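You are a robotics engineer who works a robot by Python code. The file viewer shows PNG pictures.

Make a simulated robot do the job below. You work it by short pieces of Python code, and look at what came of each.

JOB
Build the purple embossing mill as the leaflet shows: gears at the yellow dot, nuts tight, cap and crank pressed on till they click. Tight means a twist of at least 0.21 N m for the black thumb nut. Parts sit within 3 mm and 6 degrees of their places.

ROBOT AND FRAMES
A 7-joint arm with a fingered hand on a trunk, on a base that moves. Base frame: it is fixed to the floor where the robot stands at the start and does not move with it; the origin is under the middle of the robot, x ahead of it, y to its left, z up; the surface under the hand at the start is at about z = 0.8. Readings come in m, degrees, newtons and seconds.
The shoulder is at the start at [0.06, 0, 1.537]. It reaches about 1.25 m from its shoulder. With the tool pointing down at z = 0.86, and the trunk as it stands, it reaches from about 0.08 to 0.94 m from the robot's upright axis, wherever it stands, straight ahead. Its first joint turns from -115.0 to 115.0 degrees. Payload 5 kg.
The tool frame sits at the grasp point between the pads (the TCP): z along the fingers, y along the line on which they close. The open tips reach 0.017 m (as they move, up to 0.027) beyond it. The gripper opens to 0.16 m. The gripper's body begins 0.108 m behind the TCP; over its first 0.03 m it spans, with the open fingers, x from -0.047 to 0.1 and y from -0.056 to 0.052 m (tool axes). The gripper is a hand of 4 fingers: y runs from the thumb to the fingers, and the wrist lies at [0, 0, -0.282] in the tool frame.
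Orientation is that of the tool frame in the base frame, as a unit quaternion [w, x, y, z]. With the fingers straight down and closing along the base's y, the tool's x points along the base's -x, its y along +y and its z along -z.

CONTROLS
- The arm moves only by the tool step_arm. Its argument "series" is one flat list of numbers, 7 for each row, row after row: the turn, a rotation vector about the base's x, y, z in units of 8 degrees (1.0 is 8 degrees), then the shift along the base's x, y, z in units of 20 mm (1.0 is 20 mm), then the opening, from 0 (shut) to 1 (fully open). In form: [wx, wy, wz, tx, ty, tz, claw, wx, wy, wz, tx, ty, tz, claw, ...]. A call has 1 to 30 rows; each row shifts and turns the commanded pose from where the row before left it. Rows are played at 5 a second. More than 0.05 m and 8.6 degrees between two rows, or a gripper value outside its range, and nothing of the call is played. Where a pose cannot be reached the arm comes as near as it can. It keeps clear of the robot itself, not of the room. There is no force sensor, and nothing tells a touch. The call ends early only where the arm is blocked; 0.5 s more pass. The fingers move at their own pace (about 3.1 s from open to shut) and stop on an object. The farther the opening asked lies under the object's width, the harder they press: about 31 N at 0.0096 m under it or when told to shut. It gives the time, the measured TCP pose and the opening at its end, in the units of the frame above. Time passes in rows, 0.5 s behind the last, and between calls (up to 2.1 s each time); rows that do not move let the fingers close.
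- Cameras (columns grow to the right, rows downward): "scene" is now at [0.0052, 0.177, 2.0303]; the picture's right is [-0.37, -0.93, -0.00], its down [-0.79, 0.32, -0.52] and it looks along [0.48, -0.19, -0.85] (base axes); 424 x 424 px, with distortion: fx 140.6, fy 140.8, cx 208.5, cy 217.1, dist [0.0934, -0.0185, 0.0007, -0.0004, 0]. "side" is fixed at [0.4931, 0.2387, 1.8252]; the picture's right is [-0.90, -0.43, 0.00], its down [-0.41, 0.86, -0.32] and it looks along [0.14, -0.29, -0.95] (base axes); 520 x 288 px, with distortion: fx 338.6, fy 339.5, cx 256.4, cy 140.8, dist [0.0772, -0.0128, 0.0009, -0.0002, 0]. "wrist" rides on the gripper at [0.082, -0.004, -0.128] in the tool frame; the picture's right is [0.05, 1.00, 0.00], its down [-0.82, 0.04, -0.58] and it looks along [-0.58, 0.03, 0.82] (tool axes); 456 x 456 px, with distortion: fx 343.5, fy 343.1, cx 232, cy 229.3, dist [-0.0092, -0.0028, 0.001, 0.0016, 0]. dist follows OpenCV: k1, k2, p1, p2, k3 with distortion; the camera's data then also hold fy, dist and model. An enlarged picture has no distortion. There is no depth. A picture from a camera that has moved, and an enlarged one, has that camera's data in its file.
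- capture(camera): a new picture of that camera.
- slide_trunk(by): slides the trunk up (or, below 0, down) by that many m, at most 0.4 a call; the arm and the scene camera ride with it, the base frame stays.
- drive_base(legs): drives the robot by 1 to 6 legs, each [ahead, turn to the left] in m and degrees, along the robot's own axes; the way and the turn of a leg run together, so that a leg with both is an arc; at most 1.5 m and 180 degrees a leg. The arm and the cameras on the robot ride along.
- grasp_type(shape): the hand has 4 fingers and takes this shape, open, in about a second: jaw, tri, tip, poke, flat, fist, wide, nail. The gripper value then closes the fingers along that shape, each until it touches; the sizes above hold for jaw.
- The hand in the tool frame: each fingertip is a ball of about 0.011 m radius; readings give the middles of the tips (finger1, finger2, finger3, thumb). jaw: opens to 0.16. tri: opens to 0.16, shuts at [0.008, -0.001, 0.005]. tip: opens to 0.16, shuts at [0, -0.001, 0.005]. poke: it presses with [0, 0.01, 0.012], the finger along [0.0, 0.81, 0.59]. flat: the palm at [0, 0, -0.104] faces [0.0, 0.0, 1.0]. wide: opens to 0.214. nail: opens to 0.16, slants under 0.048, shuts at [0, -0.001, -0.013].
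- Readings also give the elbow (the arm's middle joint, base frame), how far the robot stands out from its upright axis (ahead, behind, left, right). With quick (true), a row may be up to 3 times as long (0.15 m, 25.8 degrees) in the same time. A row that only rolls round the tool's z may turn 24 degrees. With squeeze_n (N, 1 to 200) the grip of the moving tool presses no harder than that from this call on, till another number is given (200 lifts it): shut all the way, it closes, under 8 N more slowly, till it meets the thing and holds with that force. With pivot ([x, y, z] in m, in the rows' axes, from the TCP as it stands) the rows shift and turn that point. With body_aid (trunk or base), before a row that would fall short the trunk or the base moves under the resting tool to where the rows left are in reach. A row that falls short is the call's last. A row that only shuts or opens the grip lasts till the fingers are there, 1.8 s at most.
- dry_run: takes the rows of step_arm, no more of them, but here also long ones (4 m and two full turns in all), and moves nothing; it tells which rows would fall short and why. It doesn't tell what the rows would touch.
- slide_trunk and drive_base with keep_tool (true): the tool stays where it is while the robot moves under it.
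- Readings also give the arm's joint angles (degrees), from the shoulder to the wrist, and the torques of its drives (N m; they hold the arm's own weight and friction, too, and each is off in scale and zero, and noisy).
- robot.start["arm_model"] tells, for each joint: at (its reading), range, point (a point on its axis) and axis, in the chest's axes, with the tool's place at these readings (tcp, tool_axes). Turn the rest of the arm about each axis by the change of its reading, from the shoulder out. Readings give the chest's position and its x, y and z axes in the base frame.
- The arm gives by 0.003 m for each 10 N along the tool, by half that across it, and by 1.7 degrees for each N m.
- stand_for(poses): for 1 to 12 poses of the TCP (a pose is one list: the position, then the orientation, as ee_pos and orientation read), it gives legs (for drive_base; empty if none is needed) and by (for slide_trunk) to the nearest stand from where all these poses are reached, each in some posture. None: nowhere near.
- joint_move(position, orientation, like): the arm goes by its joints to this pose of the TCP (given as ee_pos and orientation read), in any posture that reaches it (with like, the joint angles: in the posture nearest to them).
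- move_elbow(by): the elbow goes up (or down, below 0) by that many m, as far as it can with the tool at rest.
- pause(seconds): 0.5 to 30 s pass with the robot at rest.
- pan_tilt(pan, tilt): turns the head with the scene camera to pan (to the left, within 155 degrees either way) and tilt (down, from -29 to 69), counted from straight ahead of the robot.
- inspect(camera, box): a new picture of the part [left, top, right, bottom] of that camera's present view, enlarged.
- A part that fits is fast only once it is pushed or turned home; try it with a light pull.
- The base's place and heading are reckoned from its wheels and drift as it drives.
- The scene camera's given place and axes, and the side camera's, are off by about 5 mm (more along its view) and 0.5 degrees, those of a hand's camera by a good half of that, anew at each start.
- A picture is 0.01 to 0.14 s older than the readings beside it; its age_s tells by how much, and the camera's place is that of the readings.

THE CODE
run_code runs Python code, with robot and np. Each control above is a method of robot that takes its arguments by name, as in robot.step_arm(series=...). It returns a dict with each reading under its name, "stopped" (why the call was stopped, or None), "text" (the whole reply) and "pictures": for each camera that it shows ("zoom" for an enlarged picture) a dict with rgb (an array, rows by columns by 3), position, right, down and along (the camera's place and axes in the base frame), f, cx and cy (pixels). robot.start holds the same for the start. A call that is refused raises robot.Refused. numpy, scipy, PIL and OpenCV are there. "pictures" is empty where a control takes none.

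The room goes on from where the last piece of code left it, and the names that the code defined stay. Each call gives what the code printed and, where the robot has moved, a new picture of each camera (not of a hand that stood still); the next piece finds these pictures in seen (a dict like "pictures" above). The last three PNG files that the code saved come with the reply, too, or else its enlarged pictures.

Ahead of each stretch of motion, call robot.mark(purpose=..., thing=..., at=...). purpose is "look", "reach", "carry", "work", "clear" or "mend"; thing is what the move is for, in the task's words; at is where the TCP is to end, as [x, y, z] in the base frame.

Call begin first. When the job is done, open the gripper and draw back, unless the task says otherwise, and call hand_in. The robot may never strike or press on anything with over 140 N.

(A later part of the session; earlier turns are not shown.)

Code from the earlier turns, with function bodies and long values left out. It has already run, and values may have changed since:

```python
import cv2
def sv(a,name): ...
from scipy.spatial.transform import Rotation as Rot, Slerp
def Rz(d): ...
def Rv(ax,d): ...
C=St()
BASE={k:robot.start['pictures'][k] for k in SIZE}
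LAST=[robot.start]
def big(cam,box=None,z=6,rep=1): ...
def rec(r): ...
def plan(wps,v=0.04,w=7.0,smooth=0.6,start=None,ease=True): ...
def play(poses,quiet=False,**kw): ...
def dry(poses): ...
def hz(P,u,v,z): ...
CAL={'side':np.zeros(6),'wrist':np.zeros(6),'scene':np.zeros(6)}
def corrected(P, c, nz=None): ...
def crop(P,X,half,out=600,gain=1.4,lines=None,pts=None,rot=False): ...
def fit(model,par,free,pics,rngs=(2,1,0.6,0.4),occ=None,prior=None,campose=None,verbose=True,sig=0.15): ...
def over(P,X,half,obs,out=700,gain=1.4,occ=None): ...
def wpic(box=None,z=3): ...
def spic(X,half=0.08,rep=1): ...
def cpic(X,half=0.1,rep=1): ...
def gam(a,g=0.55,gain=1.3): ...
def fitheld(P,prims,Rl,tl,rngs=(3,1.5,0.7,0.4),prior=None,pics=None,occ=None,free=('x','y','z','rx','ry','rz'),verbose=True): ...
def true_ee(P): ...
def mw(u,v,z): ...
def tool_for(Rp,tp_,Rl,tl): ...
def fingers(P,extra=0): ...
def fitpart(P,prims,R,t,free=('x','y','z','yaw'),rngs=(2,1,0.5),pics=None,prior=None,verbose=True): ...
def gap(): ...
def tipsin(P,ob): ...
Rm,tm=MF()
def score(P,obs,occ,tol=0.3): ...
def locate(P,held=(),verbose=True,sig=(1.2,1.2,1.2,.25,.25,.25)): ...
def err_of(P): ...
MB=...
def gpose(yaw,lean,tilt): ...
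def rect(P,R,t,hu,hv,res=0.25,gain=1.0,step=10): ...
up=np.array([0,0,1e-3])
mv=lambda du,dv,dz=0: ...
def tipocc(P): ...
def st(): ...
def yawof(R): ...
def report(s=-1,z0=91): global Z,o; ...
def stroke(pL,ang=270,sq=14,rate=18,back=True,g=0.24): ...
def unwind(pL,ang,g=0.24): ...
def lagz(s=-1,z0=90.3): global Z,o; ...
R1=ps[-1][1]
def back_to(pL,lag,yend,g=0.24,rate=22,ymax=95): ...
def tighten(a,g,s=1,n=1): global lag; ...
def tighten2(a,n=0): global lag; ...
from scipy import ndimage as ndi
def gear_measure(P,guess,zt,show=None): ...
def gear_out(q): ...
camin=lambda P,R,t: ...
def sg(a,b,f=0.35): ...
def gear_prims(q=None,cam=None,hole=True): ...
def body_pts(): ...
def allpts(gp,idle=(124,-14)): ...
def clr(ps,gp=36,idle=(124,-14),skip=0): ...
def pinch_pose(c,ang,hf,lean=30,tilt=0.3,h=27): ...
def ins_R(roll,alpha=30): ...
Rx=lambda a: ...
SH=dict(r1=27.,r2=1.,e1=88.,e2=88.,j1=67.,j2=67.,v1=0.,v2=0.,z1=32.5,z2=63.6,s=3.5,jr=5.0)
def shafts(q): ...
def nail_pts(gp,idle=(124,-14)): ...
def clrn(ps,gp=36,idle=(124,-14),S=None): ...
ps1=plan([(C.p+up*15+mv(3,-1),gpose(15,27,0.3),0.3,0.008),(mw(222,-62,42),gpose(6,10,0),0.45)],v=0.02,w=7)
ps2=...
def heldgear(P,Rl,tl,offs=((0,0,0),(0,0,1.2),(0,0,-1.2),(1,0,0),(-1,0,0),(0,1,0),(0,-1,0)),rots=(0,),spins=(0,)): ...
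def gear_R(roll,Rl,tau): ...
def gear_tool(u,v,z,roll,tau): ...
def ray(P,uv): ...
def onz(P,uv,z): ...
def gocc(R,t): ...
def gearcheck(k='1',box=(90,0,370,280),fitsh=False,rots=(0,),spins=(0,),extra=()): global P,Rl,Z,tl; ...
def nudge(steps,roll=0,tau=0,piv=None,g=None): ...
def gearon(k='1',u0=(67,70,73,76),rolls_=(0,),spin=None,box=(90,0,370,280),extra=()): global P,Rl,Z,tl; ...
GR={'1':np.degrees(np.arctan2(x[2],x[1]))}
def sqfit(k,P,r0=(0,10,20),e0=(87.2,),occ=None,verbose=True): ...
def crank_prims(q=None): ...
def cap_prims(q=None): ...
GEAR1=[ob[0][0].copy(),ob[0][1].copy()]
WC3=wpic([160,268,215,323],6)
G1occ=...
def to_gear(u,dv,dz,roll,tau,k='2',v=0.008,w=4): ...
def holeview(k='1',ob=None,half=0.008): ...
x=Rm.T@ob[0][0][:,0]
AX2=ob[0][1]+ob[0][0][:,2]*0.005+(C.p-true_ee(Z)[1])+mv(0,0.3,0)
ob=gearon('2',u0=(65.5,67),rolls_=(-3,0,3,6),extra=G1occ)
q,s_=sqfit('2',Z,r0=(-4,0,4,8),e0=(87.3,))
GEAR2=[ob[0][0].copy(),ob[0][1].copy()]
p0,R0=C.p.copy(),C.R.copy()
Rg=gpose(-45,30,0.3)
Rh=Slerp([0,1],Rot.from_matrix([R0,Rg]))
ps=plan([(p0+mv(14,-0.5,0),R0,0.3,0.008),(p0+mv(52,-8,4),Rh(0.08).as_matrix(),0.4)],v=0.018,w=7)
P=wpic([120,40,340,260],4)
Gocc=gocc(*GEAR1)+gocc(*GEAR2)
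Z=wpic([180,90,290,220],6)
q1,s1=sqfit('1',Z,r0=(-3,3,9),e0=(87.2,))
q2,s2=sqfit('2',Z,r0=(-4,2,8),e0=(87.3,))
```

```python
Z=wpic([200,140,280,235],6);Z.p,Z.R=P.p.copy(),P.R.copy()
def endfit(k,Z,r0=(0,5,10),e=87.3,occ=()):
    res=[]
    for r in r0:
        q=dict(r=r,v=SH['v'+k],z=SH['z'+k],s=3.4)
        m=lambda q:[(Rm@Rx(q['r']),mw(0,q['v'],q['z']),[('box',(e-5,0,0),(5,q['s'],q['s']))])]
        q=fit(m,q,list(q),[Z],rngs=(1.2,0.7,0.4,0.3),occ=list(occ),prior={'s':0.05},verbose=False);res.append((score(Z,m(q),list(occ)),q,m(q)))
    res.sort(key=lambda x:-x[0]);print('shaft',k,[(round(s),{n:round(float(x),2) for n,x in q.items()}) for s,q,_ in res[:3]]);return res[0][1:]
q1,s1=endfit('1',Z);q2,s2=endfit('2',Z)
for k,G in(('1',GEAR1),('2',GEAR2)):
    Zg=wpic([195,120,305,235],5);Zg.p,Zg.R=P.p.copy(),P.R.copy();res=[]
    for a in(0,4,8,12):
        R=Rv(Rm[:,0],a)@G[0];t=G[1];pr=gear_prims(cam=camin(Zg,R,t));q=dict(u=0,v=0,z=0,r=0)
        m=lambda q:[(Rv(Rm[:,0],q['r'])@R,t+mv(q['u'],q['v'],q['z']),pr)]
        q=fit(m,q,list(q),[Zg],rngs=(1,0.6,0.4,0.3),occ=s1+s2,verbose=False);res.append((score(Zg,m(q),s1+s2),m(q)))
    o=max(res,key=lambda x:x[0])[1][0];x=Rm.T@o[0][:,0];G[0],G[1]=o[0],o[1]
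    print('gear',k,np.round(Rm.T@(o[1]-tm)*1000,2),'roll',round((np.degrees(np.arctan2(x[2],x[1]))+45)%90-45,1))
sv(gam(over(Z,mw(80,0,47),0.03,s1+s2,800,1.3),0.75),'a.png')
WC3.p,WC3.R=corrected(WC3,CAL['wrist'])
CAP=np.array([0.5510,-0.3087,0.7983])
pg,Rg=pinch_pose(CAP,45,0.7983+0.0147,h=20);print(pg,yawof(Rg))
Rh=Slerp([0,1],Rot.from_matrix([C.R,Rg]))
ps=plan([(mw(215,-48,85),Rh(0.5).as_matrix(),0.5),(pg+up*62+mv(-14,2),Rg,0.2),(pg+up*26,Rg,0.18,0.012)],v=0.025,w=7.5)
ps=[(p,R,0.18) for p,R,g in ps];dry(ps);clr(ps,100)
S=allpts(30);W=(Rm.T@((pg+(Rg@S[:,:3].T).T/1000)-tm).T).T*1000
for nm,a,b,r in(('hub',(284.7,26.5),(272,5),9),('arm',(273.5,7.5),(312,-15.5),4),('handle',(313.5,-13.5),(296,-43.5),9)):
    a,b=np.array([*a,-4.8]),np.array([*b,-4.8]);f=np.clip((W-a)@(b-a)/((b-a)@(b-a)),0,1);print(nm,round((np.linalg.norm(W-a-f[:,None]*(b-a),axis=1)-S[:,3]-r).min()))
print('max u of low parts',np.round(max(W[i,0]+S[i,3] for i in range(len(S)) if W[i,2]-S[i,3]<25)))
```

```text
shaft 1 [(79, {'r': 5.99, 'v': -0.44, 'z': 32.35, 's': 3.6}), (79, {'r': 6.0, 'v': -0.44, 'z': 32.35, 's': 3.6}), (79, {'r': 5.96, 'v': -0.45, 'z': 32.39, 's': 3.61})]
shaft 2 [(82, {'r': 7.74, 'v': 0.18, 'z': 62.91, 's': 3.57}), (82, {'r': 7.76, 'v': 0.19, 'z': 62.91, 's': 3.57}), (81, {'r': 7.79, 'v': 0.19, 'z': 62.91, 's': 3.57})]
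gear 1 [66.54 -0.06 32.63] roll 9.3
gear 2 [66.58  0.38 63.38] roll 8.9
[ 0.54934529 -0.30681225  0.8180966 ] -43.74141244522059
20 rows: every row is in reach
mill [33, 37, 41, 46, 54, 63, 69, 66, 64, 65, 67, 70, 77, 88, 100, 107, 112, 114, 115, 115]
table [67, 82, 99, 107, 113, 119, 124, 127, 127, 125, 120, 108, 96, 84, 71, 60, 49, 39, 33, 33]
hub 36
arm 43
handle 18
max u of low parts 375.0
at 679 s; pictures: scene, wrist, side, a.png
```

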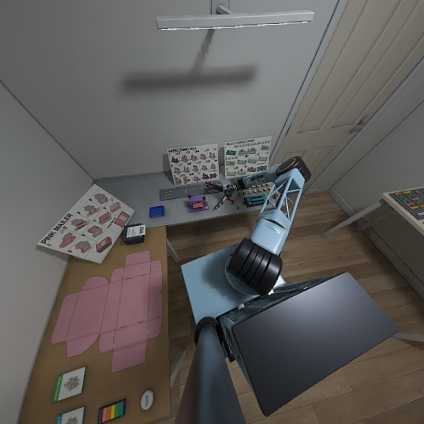

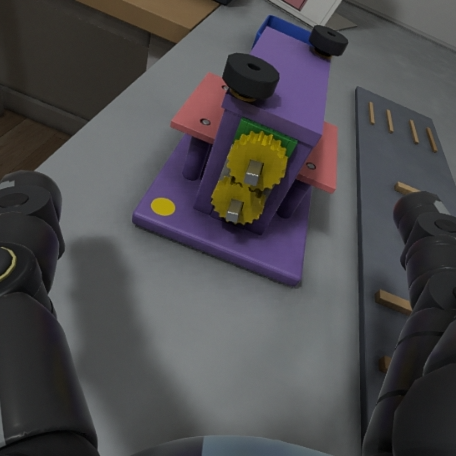

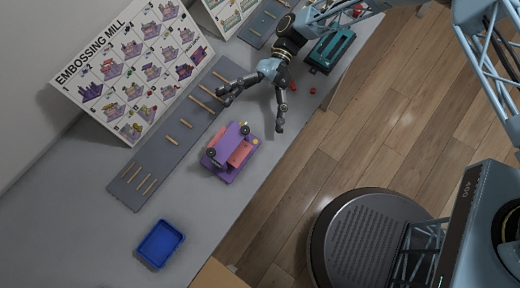

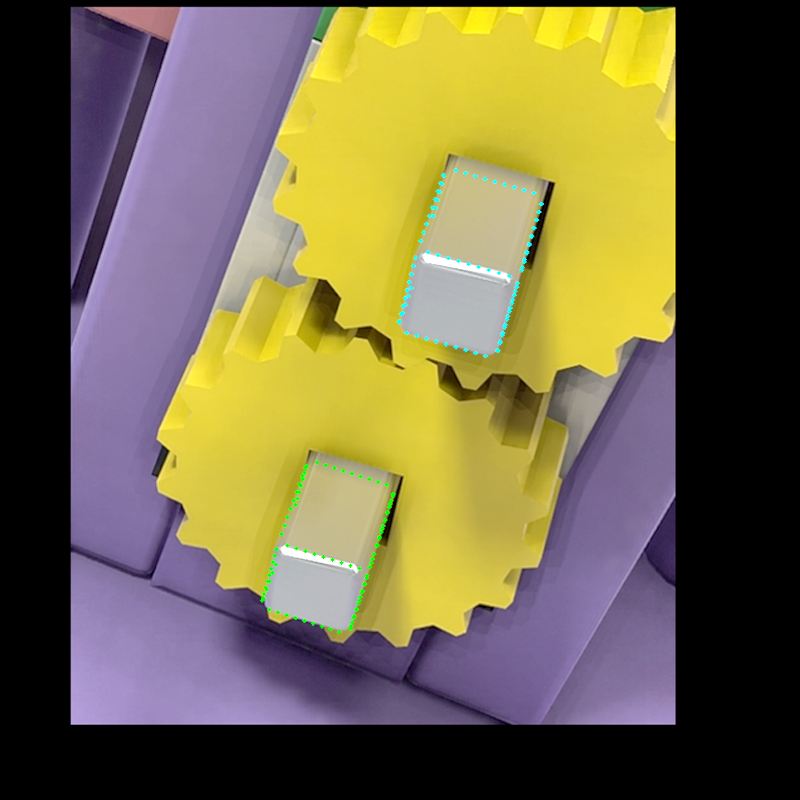

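```python
SH.update(r1=8.5,r2=8.7,v1=-0.4,v2=0.2,z1=32.1,z2=63.0,e1=87.3,e2=87.3,s=3.5)
SD=spic(np.array([0.56,-0.36,0.80]),0.08)
sv(rect(SD,Rm,mw(360,-80,-4),70,70,0.2,1.2,10),'b.png')
robot.mark(purpose='reach',thing='red cap',at=[float(x) for x in pg])
play(ps,quiet=True);st()
def capfit(P,t,offs,prior={'z':1.5},verbose=True):
    res=[]
    for d in offs:
        q=fitpart(P,cap_prims(),np.eye(3),t+np.array(d)/1000,free=('x','y','z'),rngs=(1.5,0.8,0.5,0.3),prior=prior,verbose=False);res.append((score(P,q,fingers(P,0)),q))
    res.sort(key=lambda a:-a[0]);q=res[0][1]
    if verbose:print([round(a[0]) for a in res[:6]],np.round(q[0][1],4))
    return q
W170=wpic([180,120,280,220],6)
ob=capfit(W170,CAP,[(a,b,0) for a in(-2,0,2) for b in(-3,0,3)]);tipsin(W170,[(Rz(45),ob[0][1])])
sv(over(W170,ob[0][1]+up*8,0.02,ob,700,1.3),'a.png')
```

```text
t 682.9 cmd [327.8 -97.   32. ] err [ 1.9  0.9 -1.5] rot [ 0.1 -0.2 -0.3] gap 28.4 tau [0.88, -34.41, -2.3, -2.11, 0.26, -0.99, 0.38] None
[56, 56, 56, 33, 33, 27] [ 0.5527 -0.3091  0.7988]
tips in part frame [array([21.2, -1. , 39.3]), array([-31.2,  -2.4,  40.3])]
at 683 s; pictures: scene, wrist, side, b.png, a.png
```

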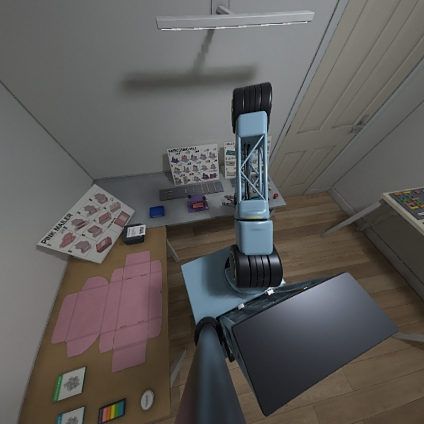

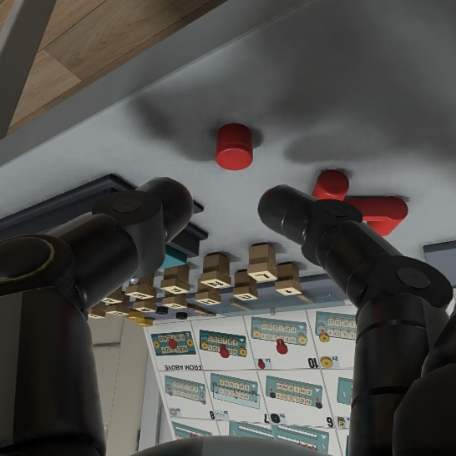

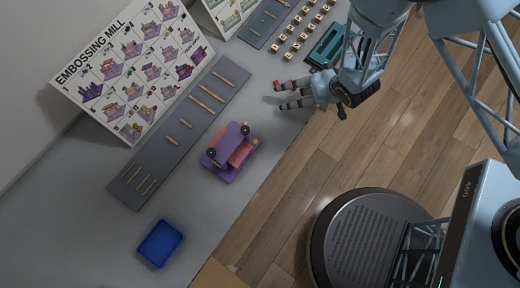

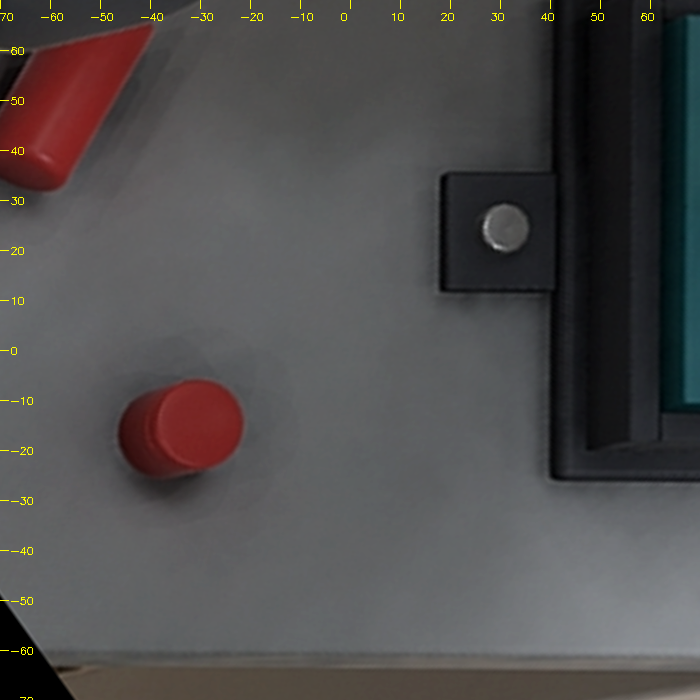

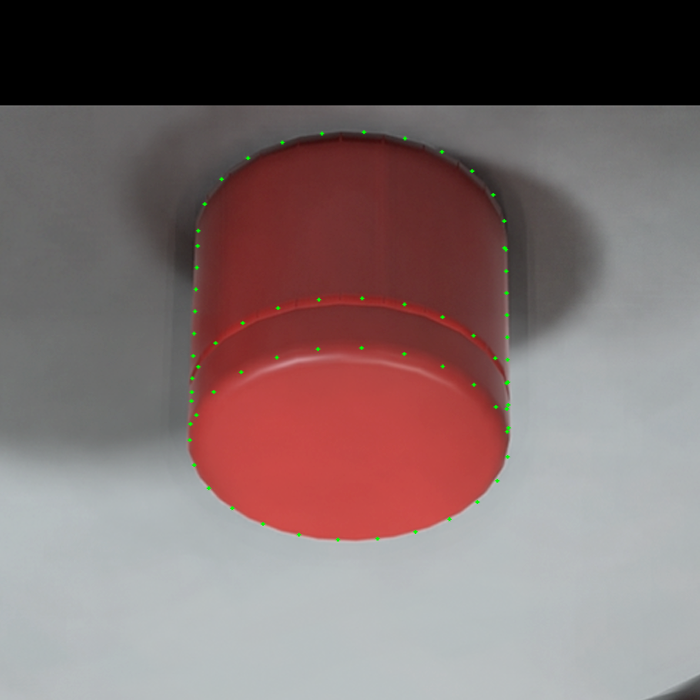

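```python
ims=[wpic([213,120,255,174],6) for i in range(4)]
A=np.mean([x.rgb.astype(float) for x in ims],0)
r=A[...,0];hp=r-cv2.GaussianBlur(r,(0,0),4)
a=np.clip(A*1.8,0,255).astype(np.uint8);b=np.clip(128+hp*18,0,255).astype(np.uint8)
sv(cv2.resize(np.hstack([a,np.dstack([b]*3)]),None,fx=1.7,fy=1.7,interpolation=cv2.INTER_CUBIC),'a.png');print(A.shape)
```

```text
(458, 458, 3)
at 683 s; pictures: a.png
```

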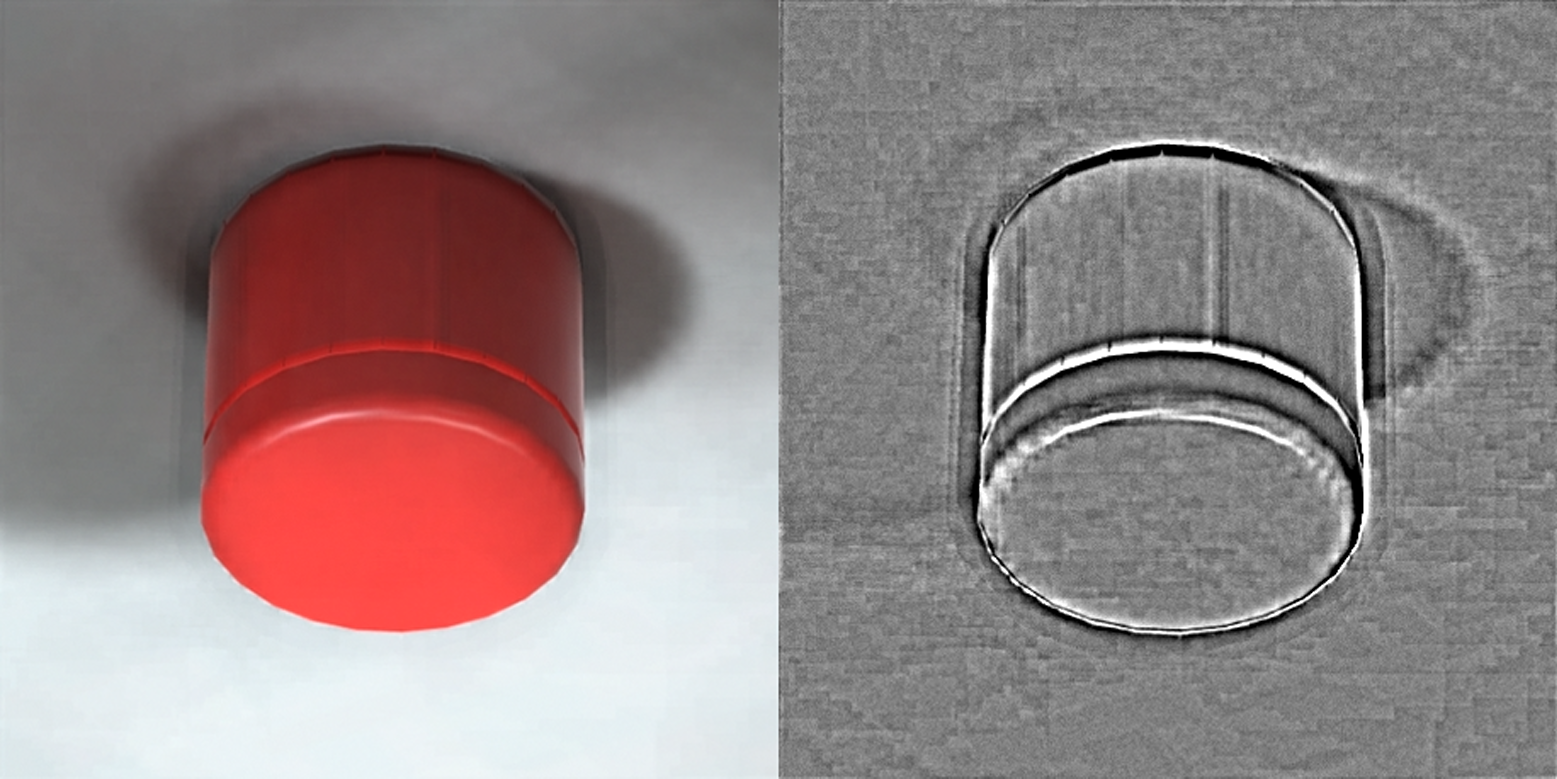

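```python
CAPTICK=(ims[0],A.copy(),ob[0][1].copy())
eR,ee=true_ee(W170);off=C.p-ee
pg,Rg=pinch_pose(ob[0][1],45,ob[0][1][2]+0.0143,h=20);pg=pg+off;print(np.round((pg-C.p)*1000,1))
play(plan([(pg+up*10,Rg,0.18),(pg,Rg,0.17,0.004)],v=0.008),quiet=True);st()
W171=wpic([185,145,270,225],6)
ob=capfit(W171,ob[0][1],[(a,b,0) for a in(-1.5,0,1.5) for b in(-1.5,0,1.5)]);tipsin(W171,[(Rz(45),ob[0][1])])
sv(over(W171,ob[0][1]+up*8,0.022,ob,700,1.5),'a.png')
```

```text
[  1.5   3.6 -24.7]
t 684.8 cmd [324.1 -96.1   7.2] err [ 2.4 -0.   1.1] rot [-0.1  0.  -0.3] gap 26.2 tau [0.0, -31.27, -1.54, -1.26, 0.02, -0.06, 0.38] None
[57, 57, 57, 57, 57, 57] [ 0.5528 -0.3071  0.7988]
tips in part frame [array([24.3, -0.3, 15.2]), array([-25.9,  -0.3,  15.9])]
at 685 s; pictures: scene, wrist, side, a.png
```

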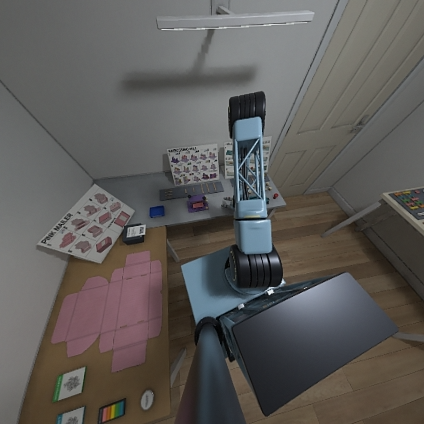

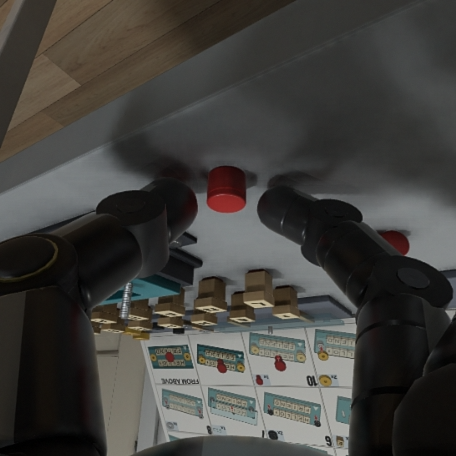

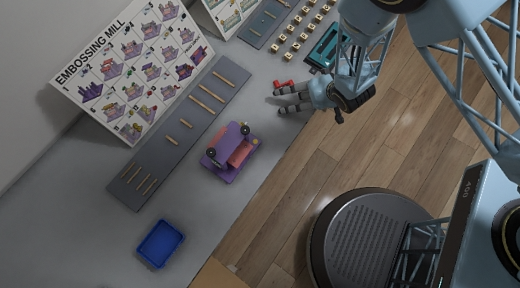

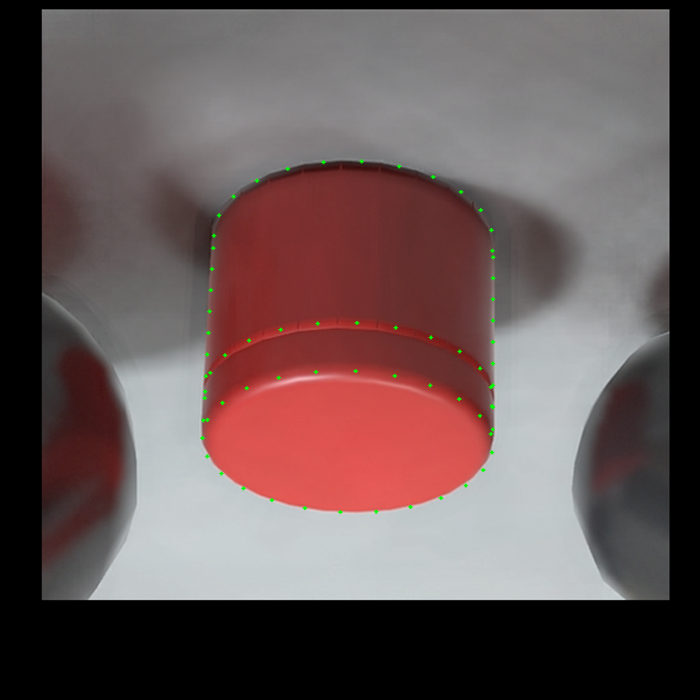

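```python
eR,ee=true_ee(W171);Rl=eR.T@np.eye(3);tl=eR.T@(ob[0][1]-ee)*1000;print(tl)
robot.mark(purpose='carry',thing='red cap',at=[float(x) for x in mw(95,0,34)])
C.p=C.p.copy();p0=C.p+up*0.8
play([(p0+up*0.05*i,C.R,0) for i in range(2)]+[(p0+up*h,C.R,0) for h in(2.5,9,19,30,38)],quiet=True,squeeze_n=10);st();print(LAST[0]['fingertips'])
def heldcap(P,Rl,tl,offs=((0,0,0),(0,0,1.2),(0,0,-1.2),(1,0,0),(-1,0,0),(0,1,0),(0,-1,0)),rots=(0,),occ=()):
    best=[]
    for d in offs:
      for a in rots:
        R0=Rv([0,1,0],a)@Rl;piv=tl+Rl@[0,0,14];t0=piv-R0@[0,0,14]+d
        R_,t_,o=fitheld(P,cap_prims(),R0,t0,rngs=(1.2,0.7,0.4,0.3),prior={'z':3,'rx':6,'ry':6,'rz':6},verbose=False,occ=tipocc(P)+list(occ));best.append((score(P,o,tipocc(P)+list(occ)),R_,t_,o))
    best.sort(key=lambda a:-a[0]);o=best[0][3];R_,t_=best[0][1:3]
    # keep the spin of the old frame
    z0,z1=Rl[:,2],R_[:,2];v=np.cross(z0,z1);R_=Rot.from_rotvec(v/max(np.linalg.norm(v),1e-9)*np.arcsin(min(1,np.linalg.norm(v)))).as_matrix()@Rl
    eR,ee=true_ee(P);o=[(eR@R_,o[0][1],cap_prims())]
    print([round(b[0]) for b in best[:6]],'cap in tool',np.round(t_,2),'axis in tool',np.round(R_[:,2],3));return R_,t_,o
W172=wpic([185,145,270,225],6)
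Rl,tl,ob=heldcap(W172,Rl,tl);tipsin(W172,ob)
sv(over(W172,ob[0][1]+up*8,0.02,ob,700,1.5),'a.png')
```

```text
[ 8.21744478 -0.02311197 18.95878921]
t 687.4 cmd [324.1 -96.2  46. ] err [ 1.9 -1.  -0.7] rot [ 0.2 -0.2 -0.3] gap 11.3 tau [0.88, -34.18, -1.81, -2.92, 0.1, -1.08, 0.4] None
[[0.0298, 0.1017, 0.0008], [0.0002, 0.0158, 0.0061], [-0.0297, 0.1007, 0.0013], [0.0002, -0.0195, 0.0035]]
[42, 42, 42, 42, 42, 17] cap in tool [10.26 -1.24 18.2 ] axis in tool [-0.527  0.021 -0.849]
tips in part frame [array([13.1, 10.6, 15.9]), array([-12.3, -14. ,  17.4])]
at 687 s; pictures: scene, wrist, side, a.png
```

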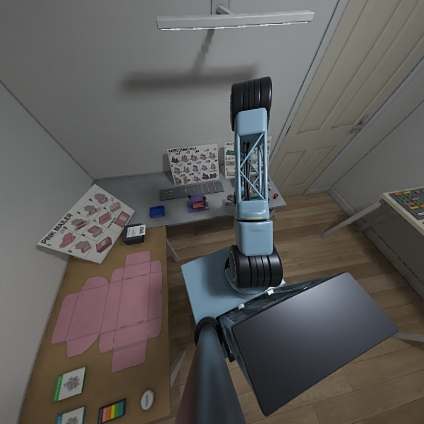

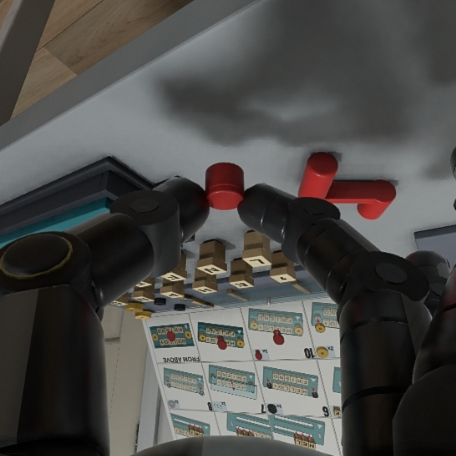

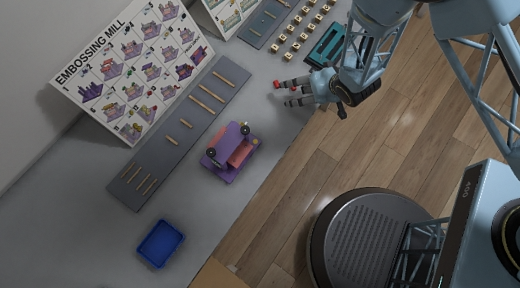

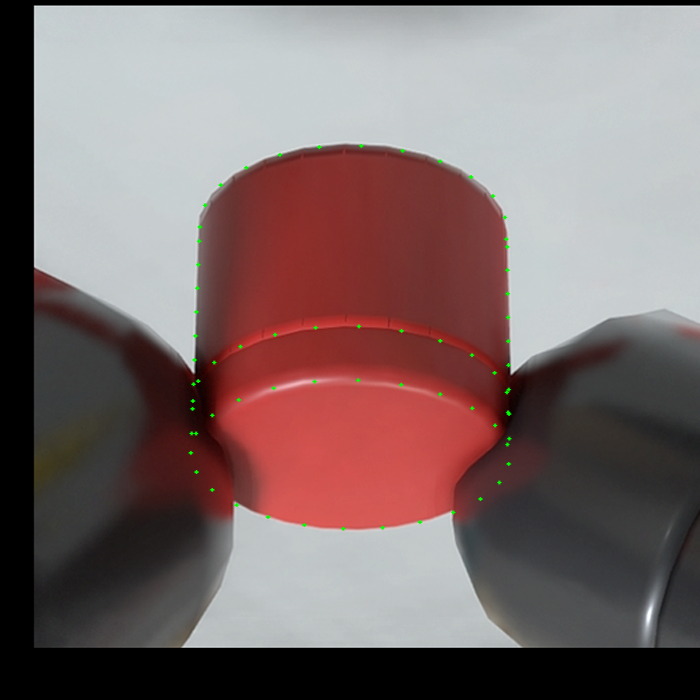

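```python
a=Rl.T@[0,1,0];print('pinch angle in the cap frame',np.degrees(np.arctan2(a[1],a[0])))
Rl=Rl@Rz(np.degrees(np.arctan2(a[1],a[0])))    # cap x now along the pinch (toward the finger)
B0=np.array([[0,0,1],[1,0,0],[0,1,0.]])
def cap_R(roll,elev=0): return Rv(Rm[:,1],elev)@Rm@Rx(roll)@B0
RL_=cap_R(5,27);print('mouth dir',np.round(-RL_[:,2],2))
cL=mw(215,-40,165);pL_,RL=tool_for(RL_,cL,Rl,tl);print(np.round(Rm.T@RL,2))
d=np.array([0.4931,0.2387,1.8252])-cL;print('view angle',np.degrees(np.arccos(-RL_[:,2]@d/np.linalg.norm(d))),np.linalg.norm(d))
Rh=Slerp([0,1],Rot.from_matrix([C.R,RL]))
ps=plan([(mw(285,-75,120),Rh(0.35).as_matrix(),0),(pL_,RL,0)],v=0.03,w=8)
robot.mark(purpose='look',thing='red cap (which way its square socket is turned)',at=[float(x) for x in pL_])
dry(ps);clr(ps,12,(95,4));play(ps,quiet=True,squeeze_n=6);st();print(LAST[0]['fingertips'])
W173=wpic([185,140,270,225],6);Rl,tl,ob=heldcap(W173,Rl,tl);tipsin(W173,ob)
SD=spic(ob[0][1],0.03,6)
sv(np.hstack([over(W173,ob[0][1]+ob[0][0][:,2]*0.008,0.02,ob,600,1.5),gam(crop(SD,ob[0][1],0.025,600,1.5),0.7)]),'a.png')
```

```text
pinch angle in the cap frame 46.17040696976292
mouth dir [0.15 0.88 0.45]
[[-0.09  0.06 -0.99]
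 [-0.06  1.    0.06]
 [ 0.99  0.07 -0.08]]
view angle 38.60602518230548 0.9663106234779909
18 rows: every row is in reach
mill [138, 131, 124, 122, 124, 130, 135, 140, 145, 151, 157, 163, 165, 163, 160, 158, 157, 157]
table [43, 64, 86, 107, 127, 138, 143, 145, 146, 146, 145, 144, 143, 141, 139, 137, 132, 131]
t 691.5 cmd [234.1 -39.3 156.4] err [ 2.9  0.5 -2. ] rot [-0.1  0.4 -0.2] gap 11.3 tau [0.69, -41.83, 11.78, -3.81, 1.3, 1.57, 0.1] None
[[0.0297, 0.1065, -0.0018], [0.0002, 0.0158, 0.0061], [-0.0303, 0.1067, -0.0018], [0.0002, -0.0195, 0.0035]]
[44, 44, 43, 43, 30, 25] cap in tool [11.43 -2.07 18.35] axis in tool [-0.526  0.073 -0.847]
tips in part frame [array([16.6, -3.1, 17.6]), array([-18.7,  -1.7,  17.2])]
at 692 s; pictures: scene, wrist, side, a.png
```

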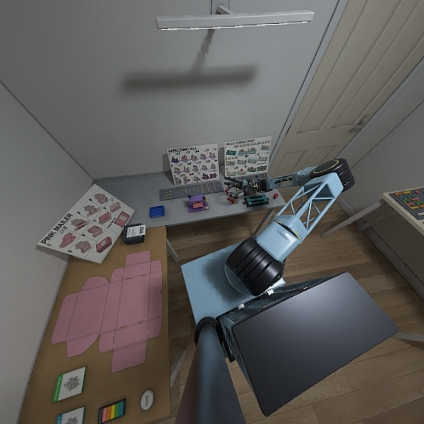

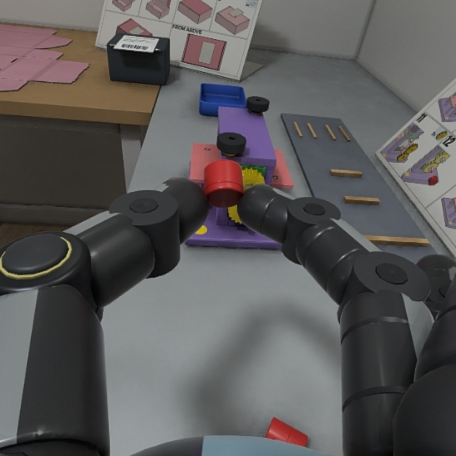

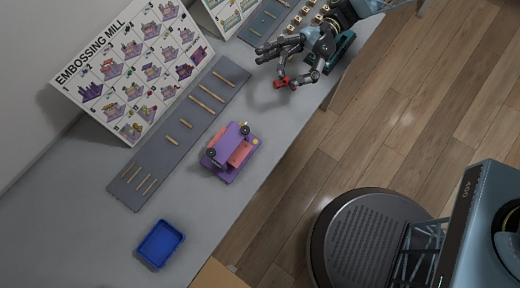

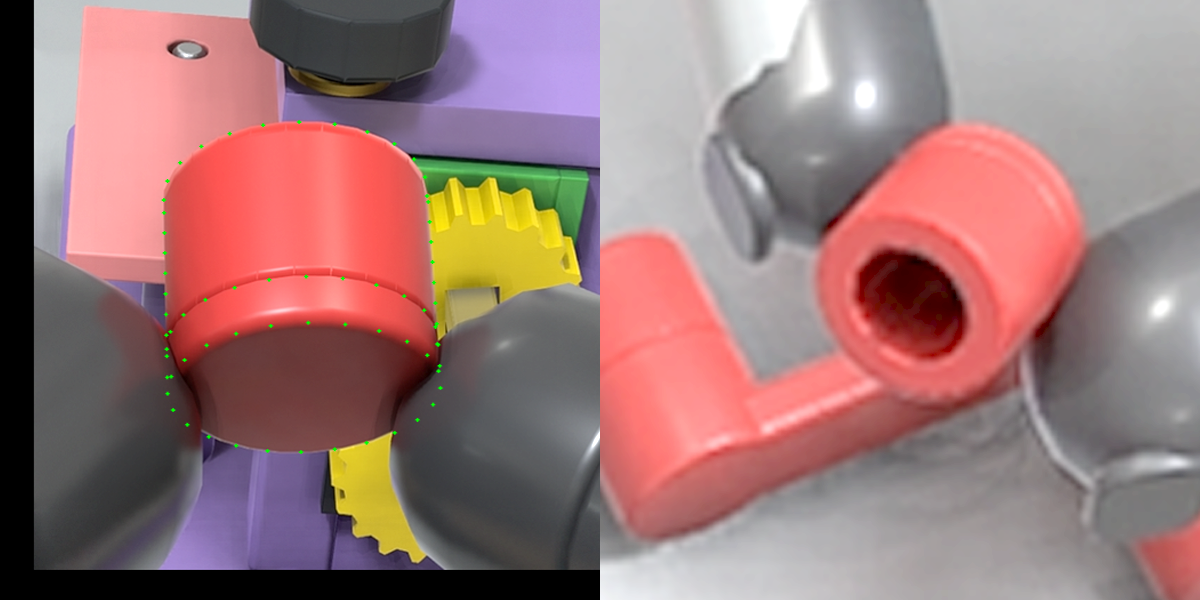

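```python
def cap_pose(u,v,z,roll=8,tau=0):
    R=cap_R(roll);ax=R[:,0];R2=Rv(ax,tau)@R
    if R2[2,2]<R[2,2]-1e-9:R2=Rv(ax,-tau)@R
    return tool_for(R2,mw(u,v,z),Rl,tl)
tl_fit=tl.copy()
pE,RE=cap_pose(96-3,SH['v1']-0.3,SH['z1']+2.2,6,2);print(np.round(Rm.T@RE,2))
Rh=Slerp([0,1],Rot.from_matrix([C.R,RE]))
ps=plan([(pE+mv(36,-5,26),Rh(0.9).as_matrix(),0),(pE+mv(9,0,3),RE,0,0.014),(pE,RE,0,0.006)],v=0.03,w=7)
dry(ps);m=clr(ps,12,(95,4));clr([(*cap_pose(u,0,32,6,0),0) for u in(87,76)],12,(95,4))
robot.mark(purpose='carry',thing='red cap',at=[float(x) for x in cap_pose(76,0,32)[0]])
play(ps,quiet=True);st();print(LAST[0]['fingertips'])
def cocc(R,t): return [(R,t,[('scyl',(0,0,7.5),2,9.3,7.8)])]
def capcheck(rots=(0,),box=(90,0,370,280),side=False):
    global Rl,tl,P,Z
    P=wpic(list(box),4);eR,ee=true_ee(P);G=gocc(*GEAR1)+gocc(*GEAR2)
    locate(P,cocc(eR@Rl,ee+eR@tl/1000)+G,verbose=True)
    Z=wpic([180,115,275,215],6);Z.p,Z.R=P.p.copy(),P.R.copy()
    Rl,tl,ob=heldcap(Z,Rl,tl,rots=rots);R,t=ob[0][:2];m=Rm.T@(t-tm)*1000;b=Rm.T@(t+R[:,2]*0.015-tm)*1000
    print('mouth u %.2f dv %.2f dz %.2f | back dv %.2f dz %.2f | axis'%(m[0],m[1]-SH['v1'],m[2]-SH['z1'],b[1]-SH['v1'],b[2]-SH['z1']),np.round(Rm.T@R[:,2],3),'arm err',err_of(P));tipsin(Z,ob)
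    im=gam(over(Z,mw(92,0,34),0.023,ob+shafts(SH)[:1],700,1.3,occ=cocc(R,t)+G),0.75)
    SD=spic(mw(88,0,32),0.035,3);sv(np.hstack([im,gam(crop(SD,mw(88,0,32),0.035,700,1.4),0.75)]),'a.png');return ob
ob=capcheck()
```

```text
[[-0.56  0.07 -0.83]
 [-0.05  0.99  0.12]
 [ 0.83  0.11 -0.55]]
11 rows: every row is in reach
mill [141, 117, 92, 69, 52, 40, 30, 21, 16, 13, 13]
table [124, 106, 86, 67, 50, 39, 31, 25, 22, 21, 21]
mill [8, 1]
table [17, 17]
t 694.3 cmd [114.7  -0.3  35.1] err [ 2.1 -0.7 -1.5] rot [0.3 0.2 0. ] gap -7.5 tau [0.08, -40.15, 11.4, -3.38, 0.67, 1.39, 0.06] None
[[0.0298, 0.1068, -0.0023], [0.0004, 0.0063, 0.006], [-0.03, 0.1059, -0.001], [0.0002, -0.0102, 0.0034]]
locate scores [376, 376, 375] TCP-read [-0.24 -1.21 -0.49] rot [-0.2  -0.39 -0.24]
[7, 6, 6, 6, 6, 6] cap in tool [11.61 -1.17 18.76] axis in tool [-0.479  0.047 -0.876]
mouth u 95.97 dv 0.01 dz 0.23 | back dv -0.61 dz 1.55 | axis [ 0.995 -0.041  0.088] arm err [ 3.34 -0.75 -1.95]
tips in part frame [array([ 6.7, -3.7, 16.9]), array([-9.9, -2.6, 18.5])]
at 694 s; pictures: scene, wrist, side, a.png
```

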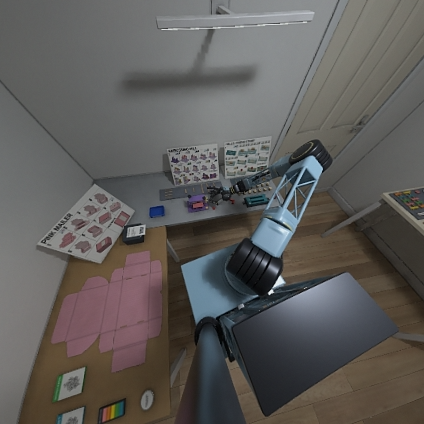

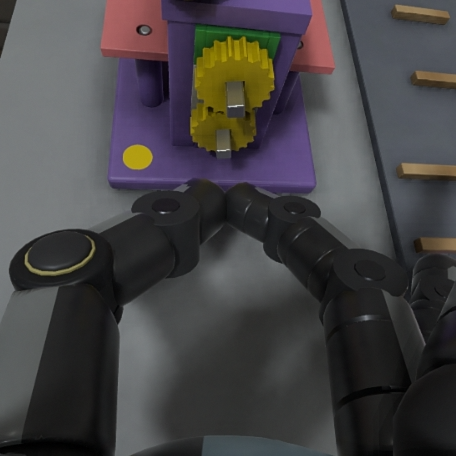

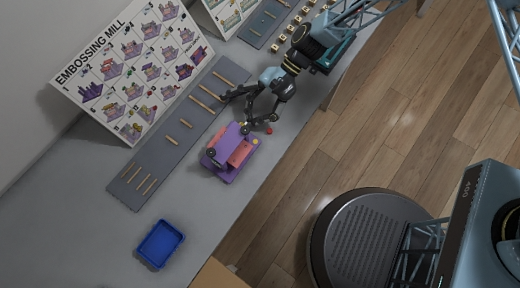

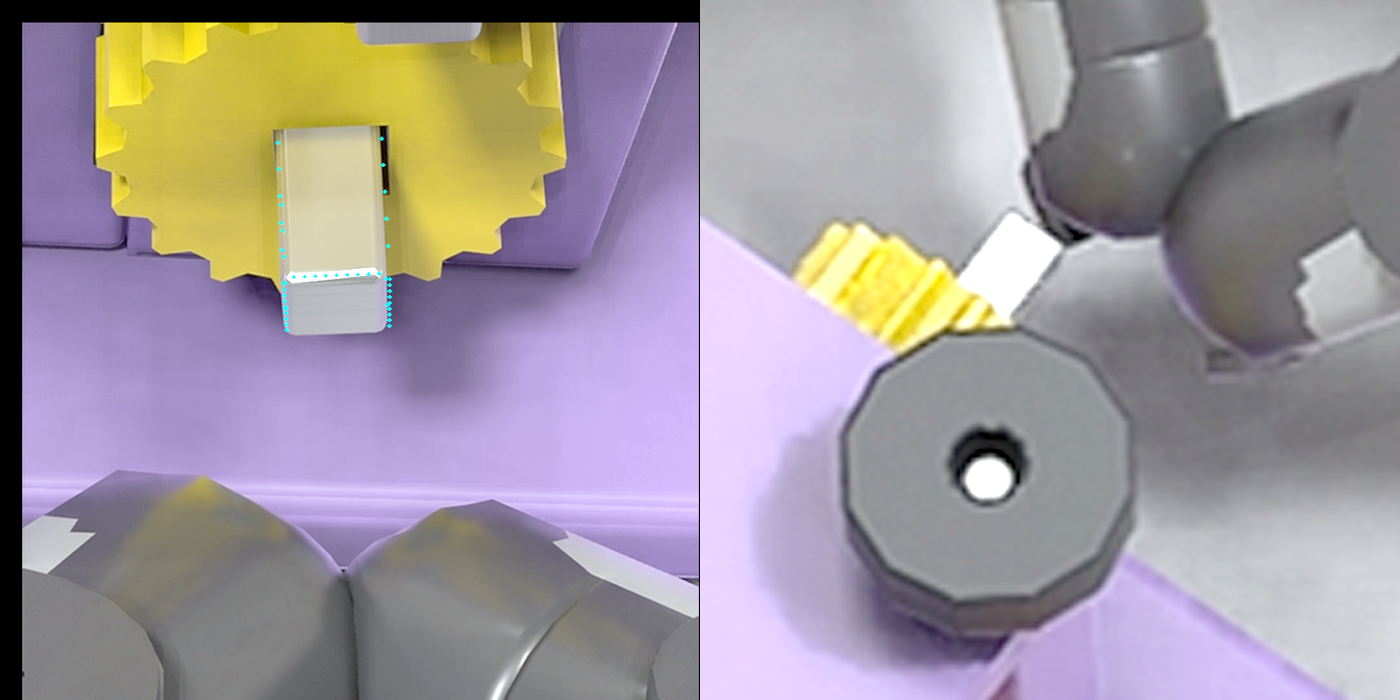

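```python
b=BASE['side'];S0=big('side',[255,117,283,145],6,4);S0.p,S0.R=corrected(S0,CAL['side'])
R_=S0.rgb.astype(int);m=(R_[...,0]>1.5*R_[...,1])&(R_[...,0]>1.5*R_[...,2])&(R_[...,0]>60)
lab,n=ndi.label(m);print([(int((lab==i).sum()),np.round(ndi.center_of_mass(lab==i))) for i in range(1,n+1) if (lab==i).sum()>200])
k=np.argmax(ndi.sum(m,lab,range(1,n+1)))+1;cy,cx=ndi.center_of_mass(lab==k)
X=hz(S0,cx,cy,0.807);print(X,np.round(Rm.T@(X-tm)*1000,1))
SC=cpic(X,0.05,3)
sv(np.hstack([gam(crop(S0,X,0.03,600,1.4),0.75),rect(S0,Rm,X,30,30,0.1,1.6,10),gam(crop(SC,X,0.04,600,1.4),0.75)]),'a.png')
```

```text
[(963, array([143., 263.])), (6532, array([251., 104.]))]
[ 0.66976432 -0.02451721  0.807     ] [ 29.2 -26.1  -5.1]
at 694 s; pictures: a.png
```

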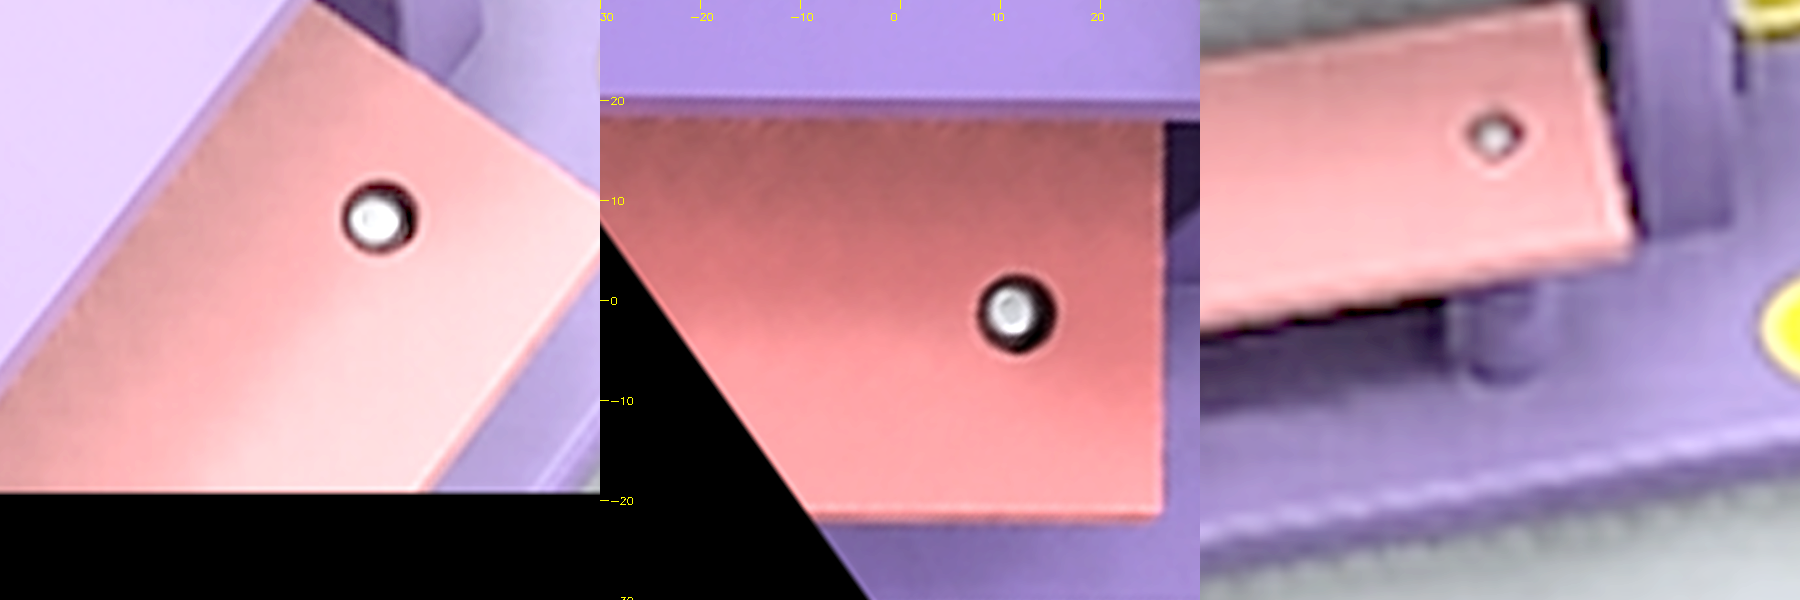

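```python
X=hz(S0,263,143,0.807);print(X,np.round(Rm.T@(X-tm)*1000,1))
S1=spic(X,0.03,4);SC=cpic(X,0.05,3)
sv(np.hstack([gam(crop(S1,X,0.03,600,1.4),0.75),rect(S1,Rm,X,30,30,0.1,1.6,10),gam(crop(SC,X,0.04,600,1.4),0.75)]),'a.png')
```

```text
[ 0.6201814 -0.1154113  0.807    ] [127.2 -59.6  -5.1]
at 694 s; pictures: a.png
```

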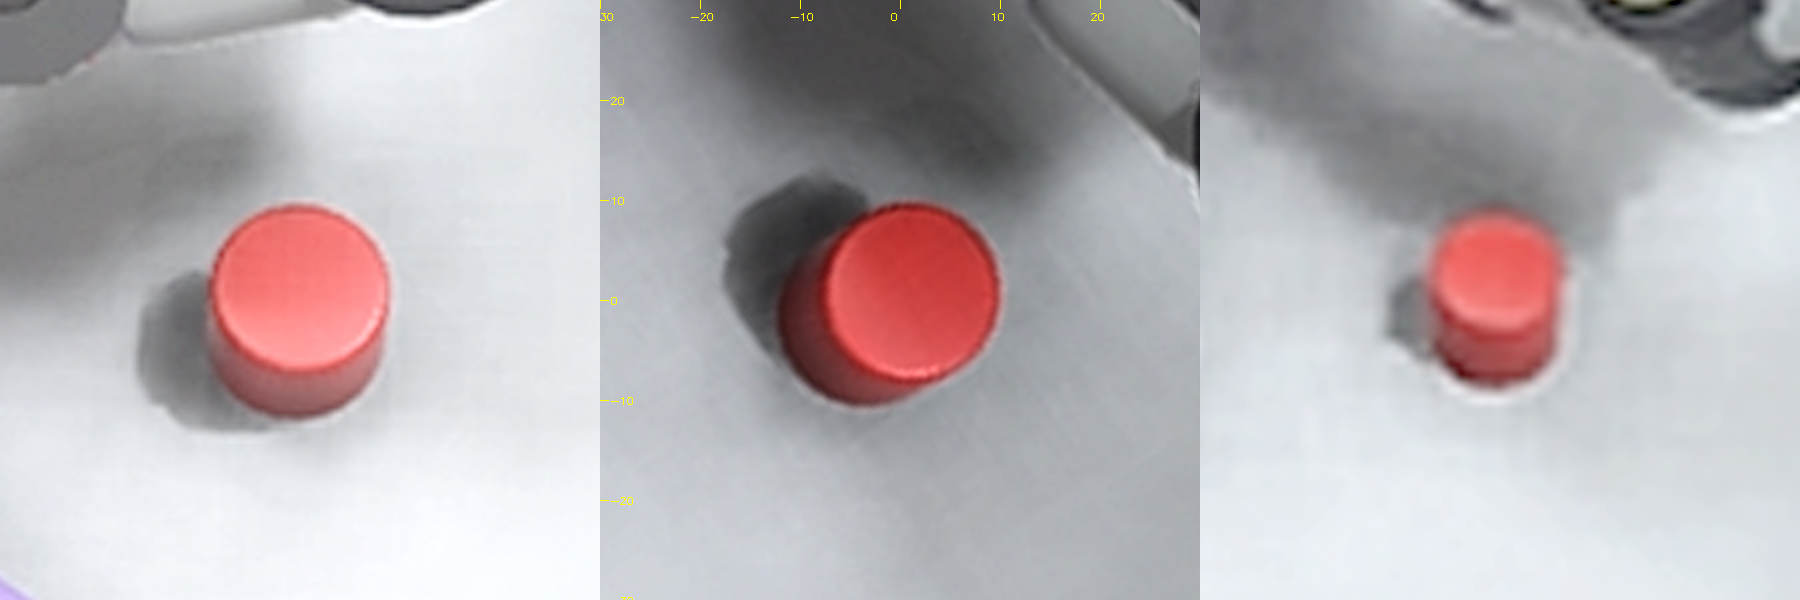

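```python
Sx=capfit(S1,np.r_[mw(126.5,-59.6,0)[:2],0.7983],[(a,b,0) for a in(-1.5,0,1.5) for b in(-1.5,0,1.5)],prior={'z':0.01});CAP=Sx[0][1].copy();print(np.round(Rm.T@(CAP-tm)*1000,1))
def nail_pose(c,yaw,lean,hf,h=20):
    R=gpose(yaw,lean,0);f=np.array([0,h-1,-12.]);t=np.array([0,-h-1,-14.2]);mid=R@((f+t)/2+[0,0.75,0])/1000
    return np.r_[np.array(c[:2])-mid[:2],hf-(R@f)[2]/1000],R
pg,Rg=nail_pose(CAP,40,8,0.7983+0.012)
robot.mark(purpose='mend',thing='red cap (slipped out of the pinch, pick it up again)',at=[float(x) for x in pg])
R1=gpose(-92,-25,0)
ps1=plan([(C.p+mv(22,0,22),gpose(-98,-48,2),0.2),(mw(180,-25,105),R1,0.5)],v=0.028,w=8)
ps2=plan([(mw(180,-45,132),gpose(-50,-5,0),0.2),(mw(165,-62,128),gpose(5,5,0),0.2),(pg+up*75+mv(8,-4),gpose(36,8,0),0.2),(pg+up*26,Rg,0.19,0.014)],v=0.028,w=8,start=(ps1[-1][0],R1,1))
ps2=[(p,R,0.19) for p,R,g in ps2]
clr(ps1,20,(106,-2));m=clrn(ps2,30);clr(ps2[:12],160);clrn([(pg,Rg,0)],30);dry(ps1+ps2)
print('idle tips',[np.round(Rm.T@(pg+Rg@np.array(t)/1000-tm)*1000) for t in([30,124,-14],[30,95,4],[-30,124,-14],[-30,95,4])])
if m>12:
    play(ps1,quiet=True);rec(robot.grasp_type(shape='nail'));C.g=1
    play(ps2,quiet=True);st();print(LAST[0]['fingertips'])
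    W174=wpic([180,130,280,230],6)
    ob=capfit(W174,CAP,[(a,b,0) for a in(-3,0,3) for b in(-3,0,3)],prior={'z':1.0});tipsin(W174,[(Rz(130),ob[0][1])])
    sv(over(W174,ob[0][1]+up*8,0.02,ob,700,1.3),'a.png')
```

```text
numpy/_core/fromnumeric.py:3860: RuntimeWarning: Mean of empty slice.
  return _methods._mean(a, axis=axis, dtype=dtype,
numpy/_core/_methods.py:144: RuntimeWarning: invalid value encountered in scalar divide
  ret = ret.dtype.type(ret / rcount)
Traceback (most recent call last):
  File "code313", line 1, in <module>
    Sx=capfit(S1,np.r_[mw(126.5,-59.6,0)[:2],0.7983],[(a,b,0) for a in(-1.5,0,1.5) for b in(-1.5,0,1.5)],prior={'z':0.01});CAP=Sx[0][1].copy();print(np.round(Rm.T@(CAP-tm)*1000,1))
  File "code305", line 9, in capfit
    q=fitpart(P,cap_prims(),np.eye(3),t+np.array(d)/1000,free=('x','y','z'),rngs=(1.5,0.8,0.5,0.3),prior=prior,verbose=False);res.append((score(P,q,fingers(P,0)),q))
                                                                                                                                          ~~~~~^^^^^^^^^^^^^^^^^^
  File "code57", line 5, in score
    m,n,ok,wt,pxmm,_=find_edges(P,X,T,0.8);d=((pj(P,X)-m)*n).sum(1)/pxmm
                     ~~~~~~~~~~^^^^^^^^^^^
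  File "code17", line 64, in find_edges
    pr=pr+cv2.remap(P.lg,q[...,0].astype(np.float32),q[...,1].astype(np.float32),cv2.INTER_LINEAR)/5
          ~~~~~~~~~^^^^^^^^^^^^^^^^^^^^^^^^^^^^^^^^^^^^^^^^^^^^^^^^^^^^^^^^^^^^^^^^^^^^^^^^^^^^^^^
cv2.error: OpenCV(4.12.0) /io/opencv/modules/imgproc/src/imgwarp.cpp:1703: error: (-215:Assertion failed) !_map1.empty() in function 'remap'
at 694 s; pictures: none, as the robot has not moved
```

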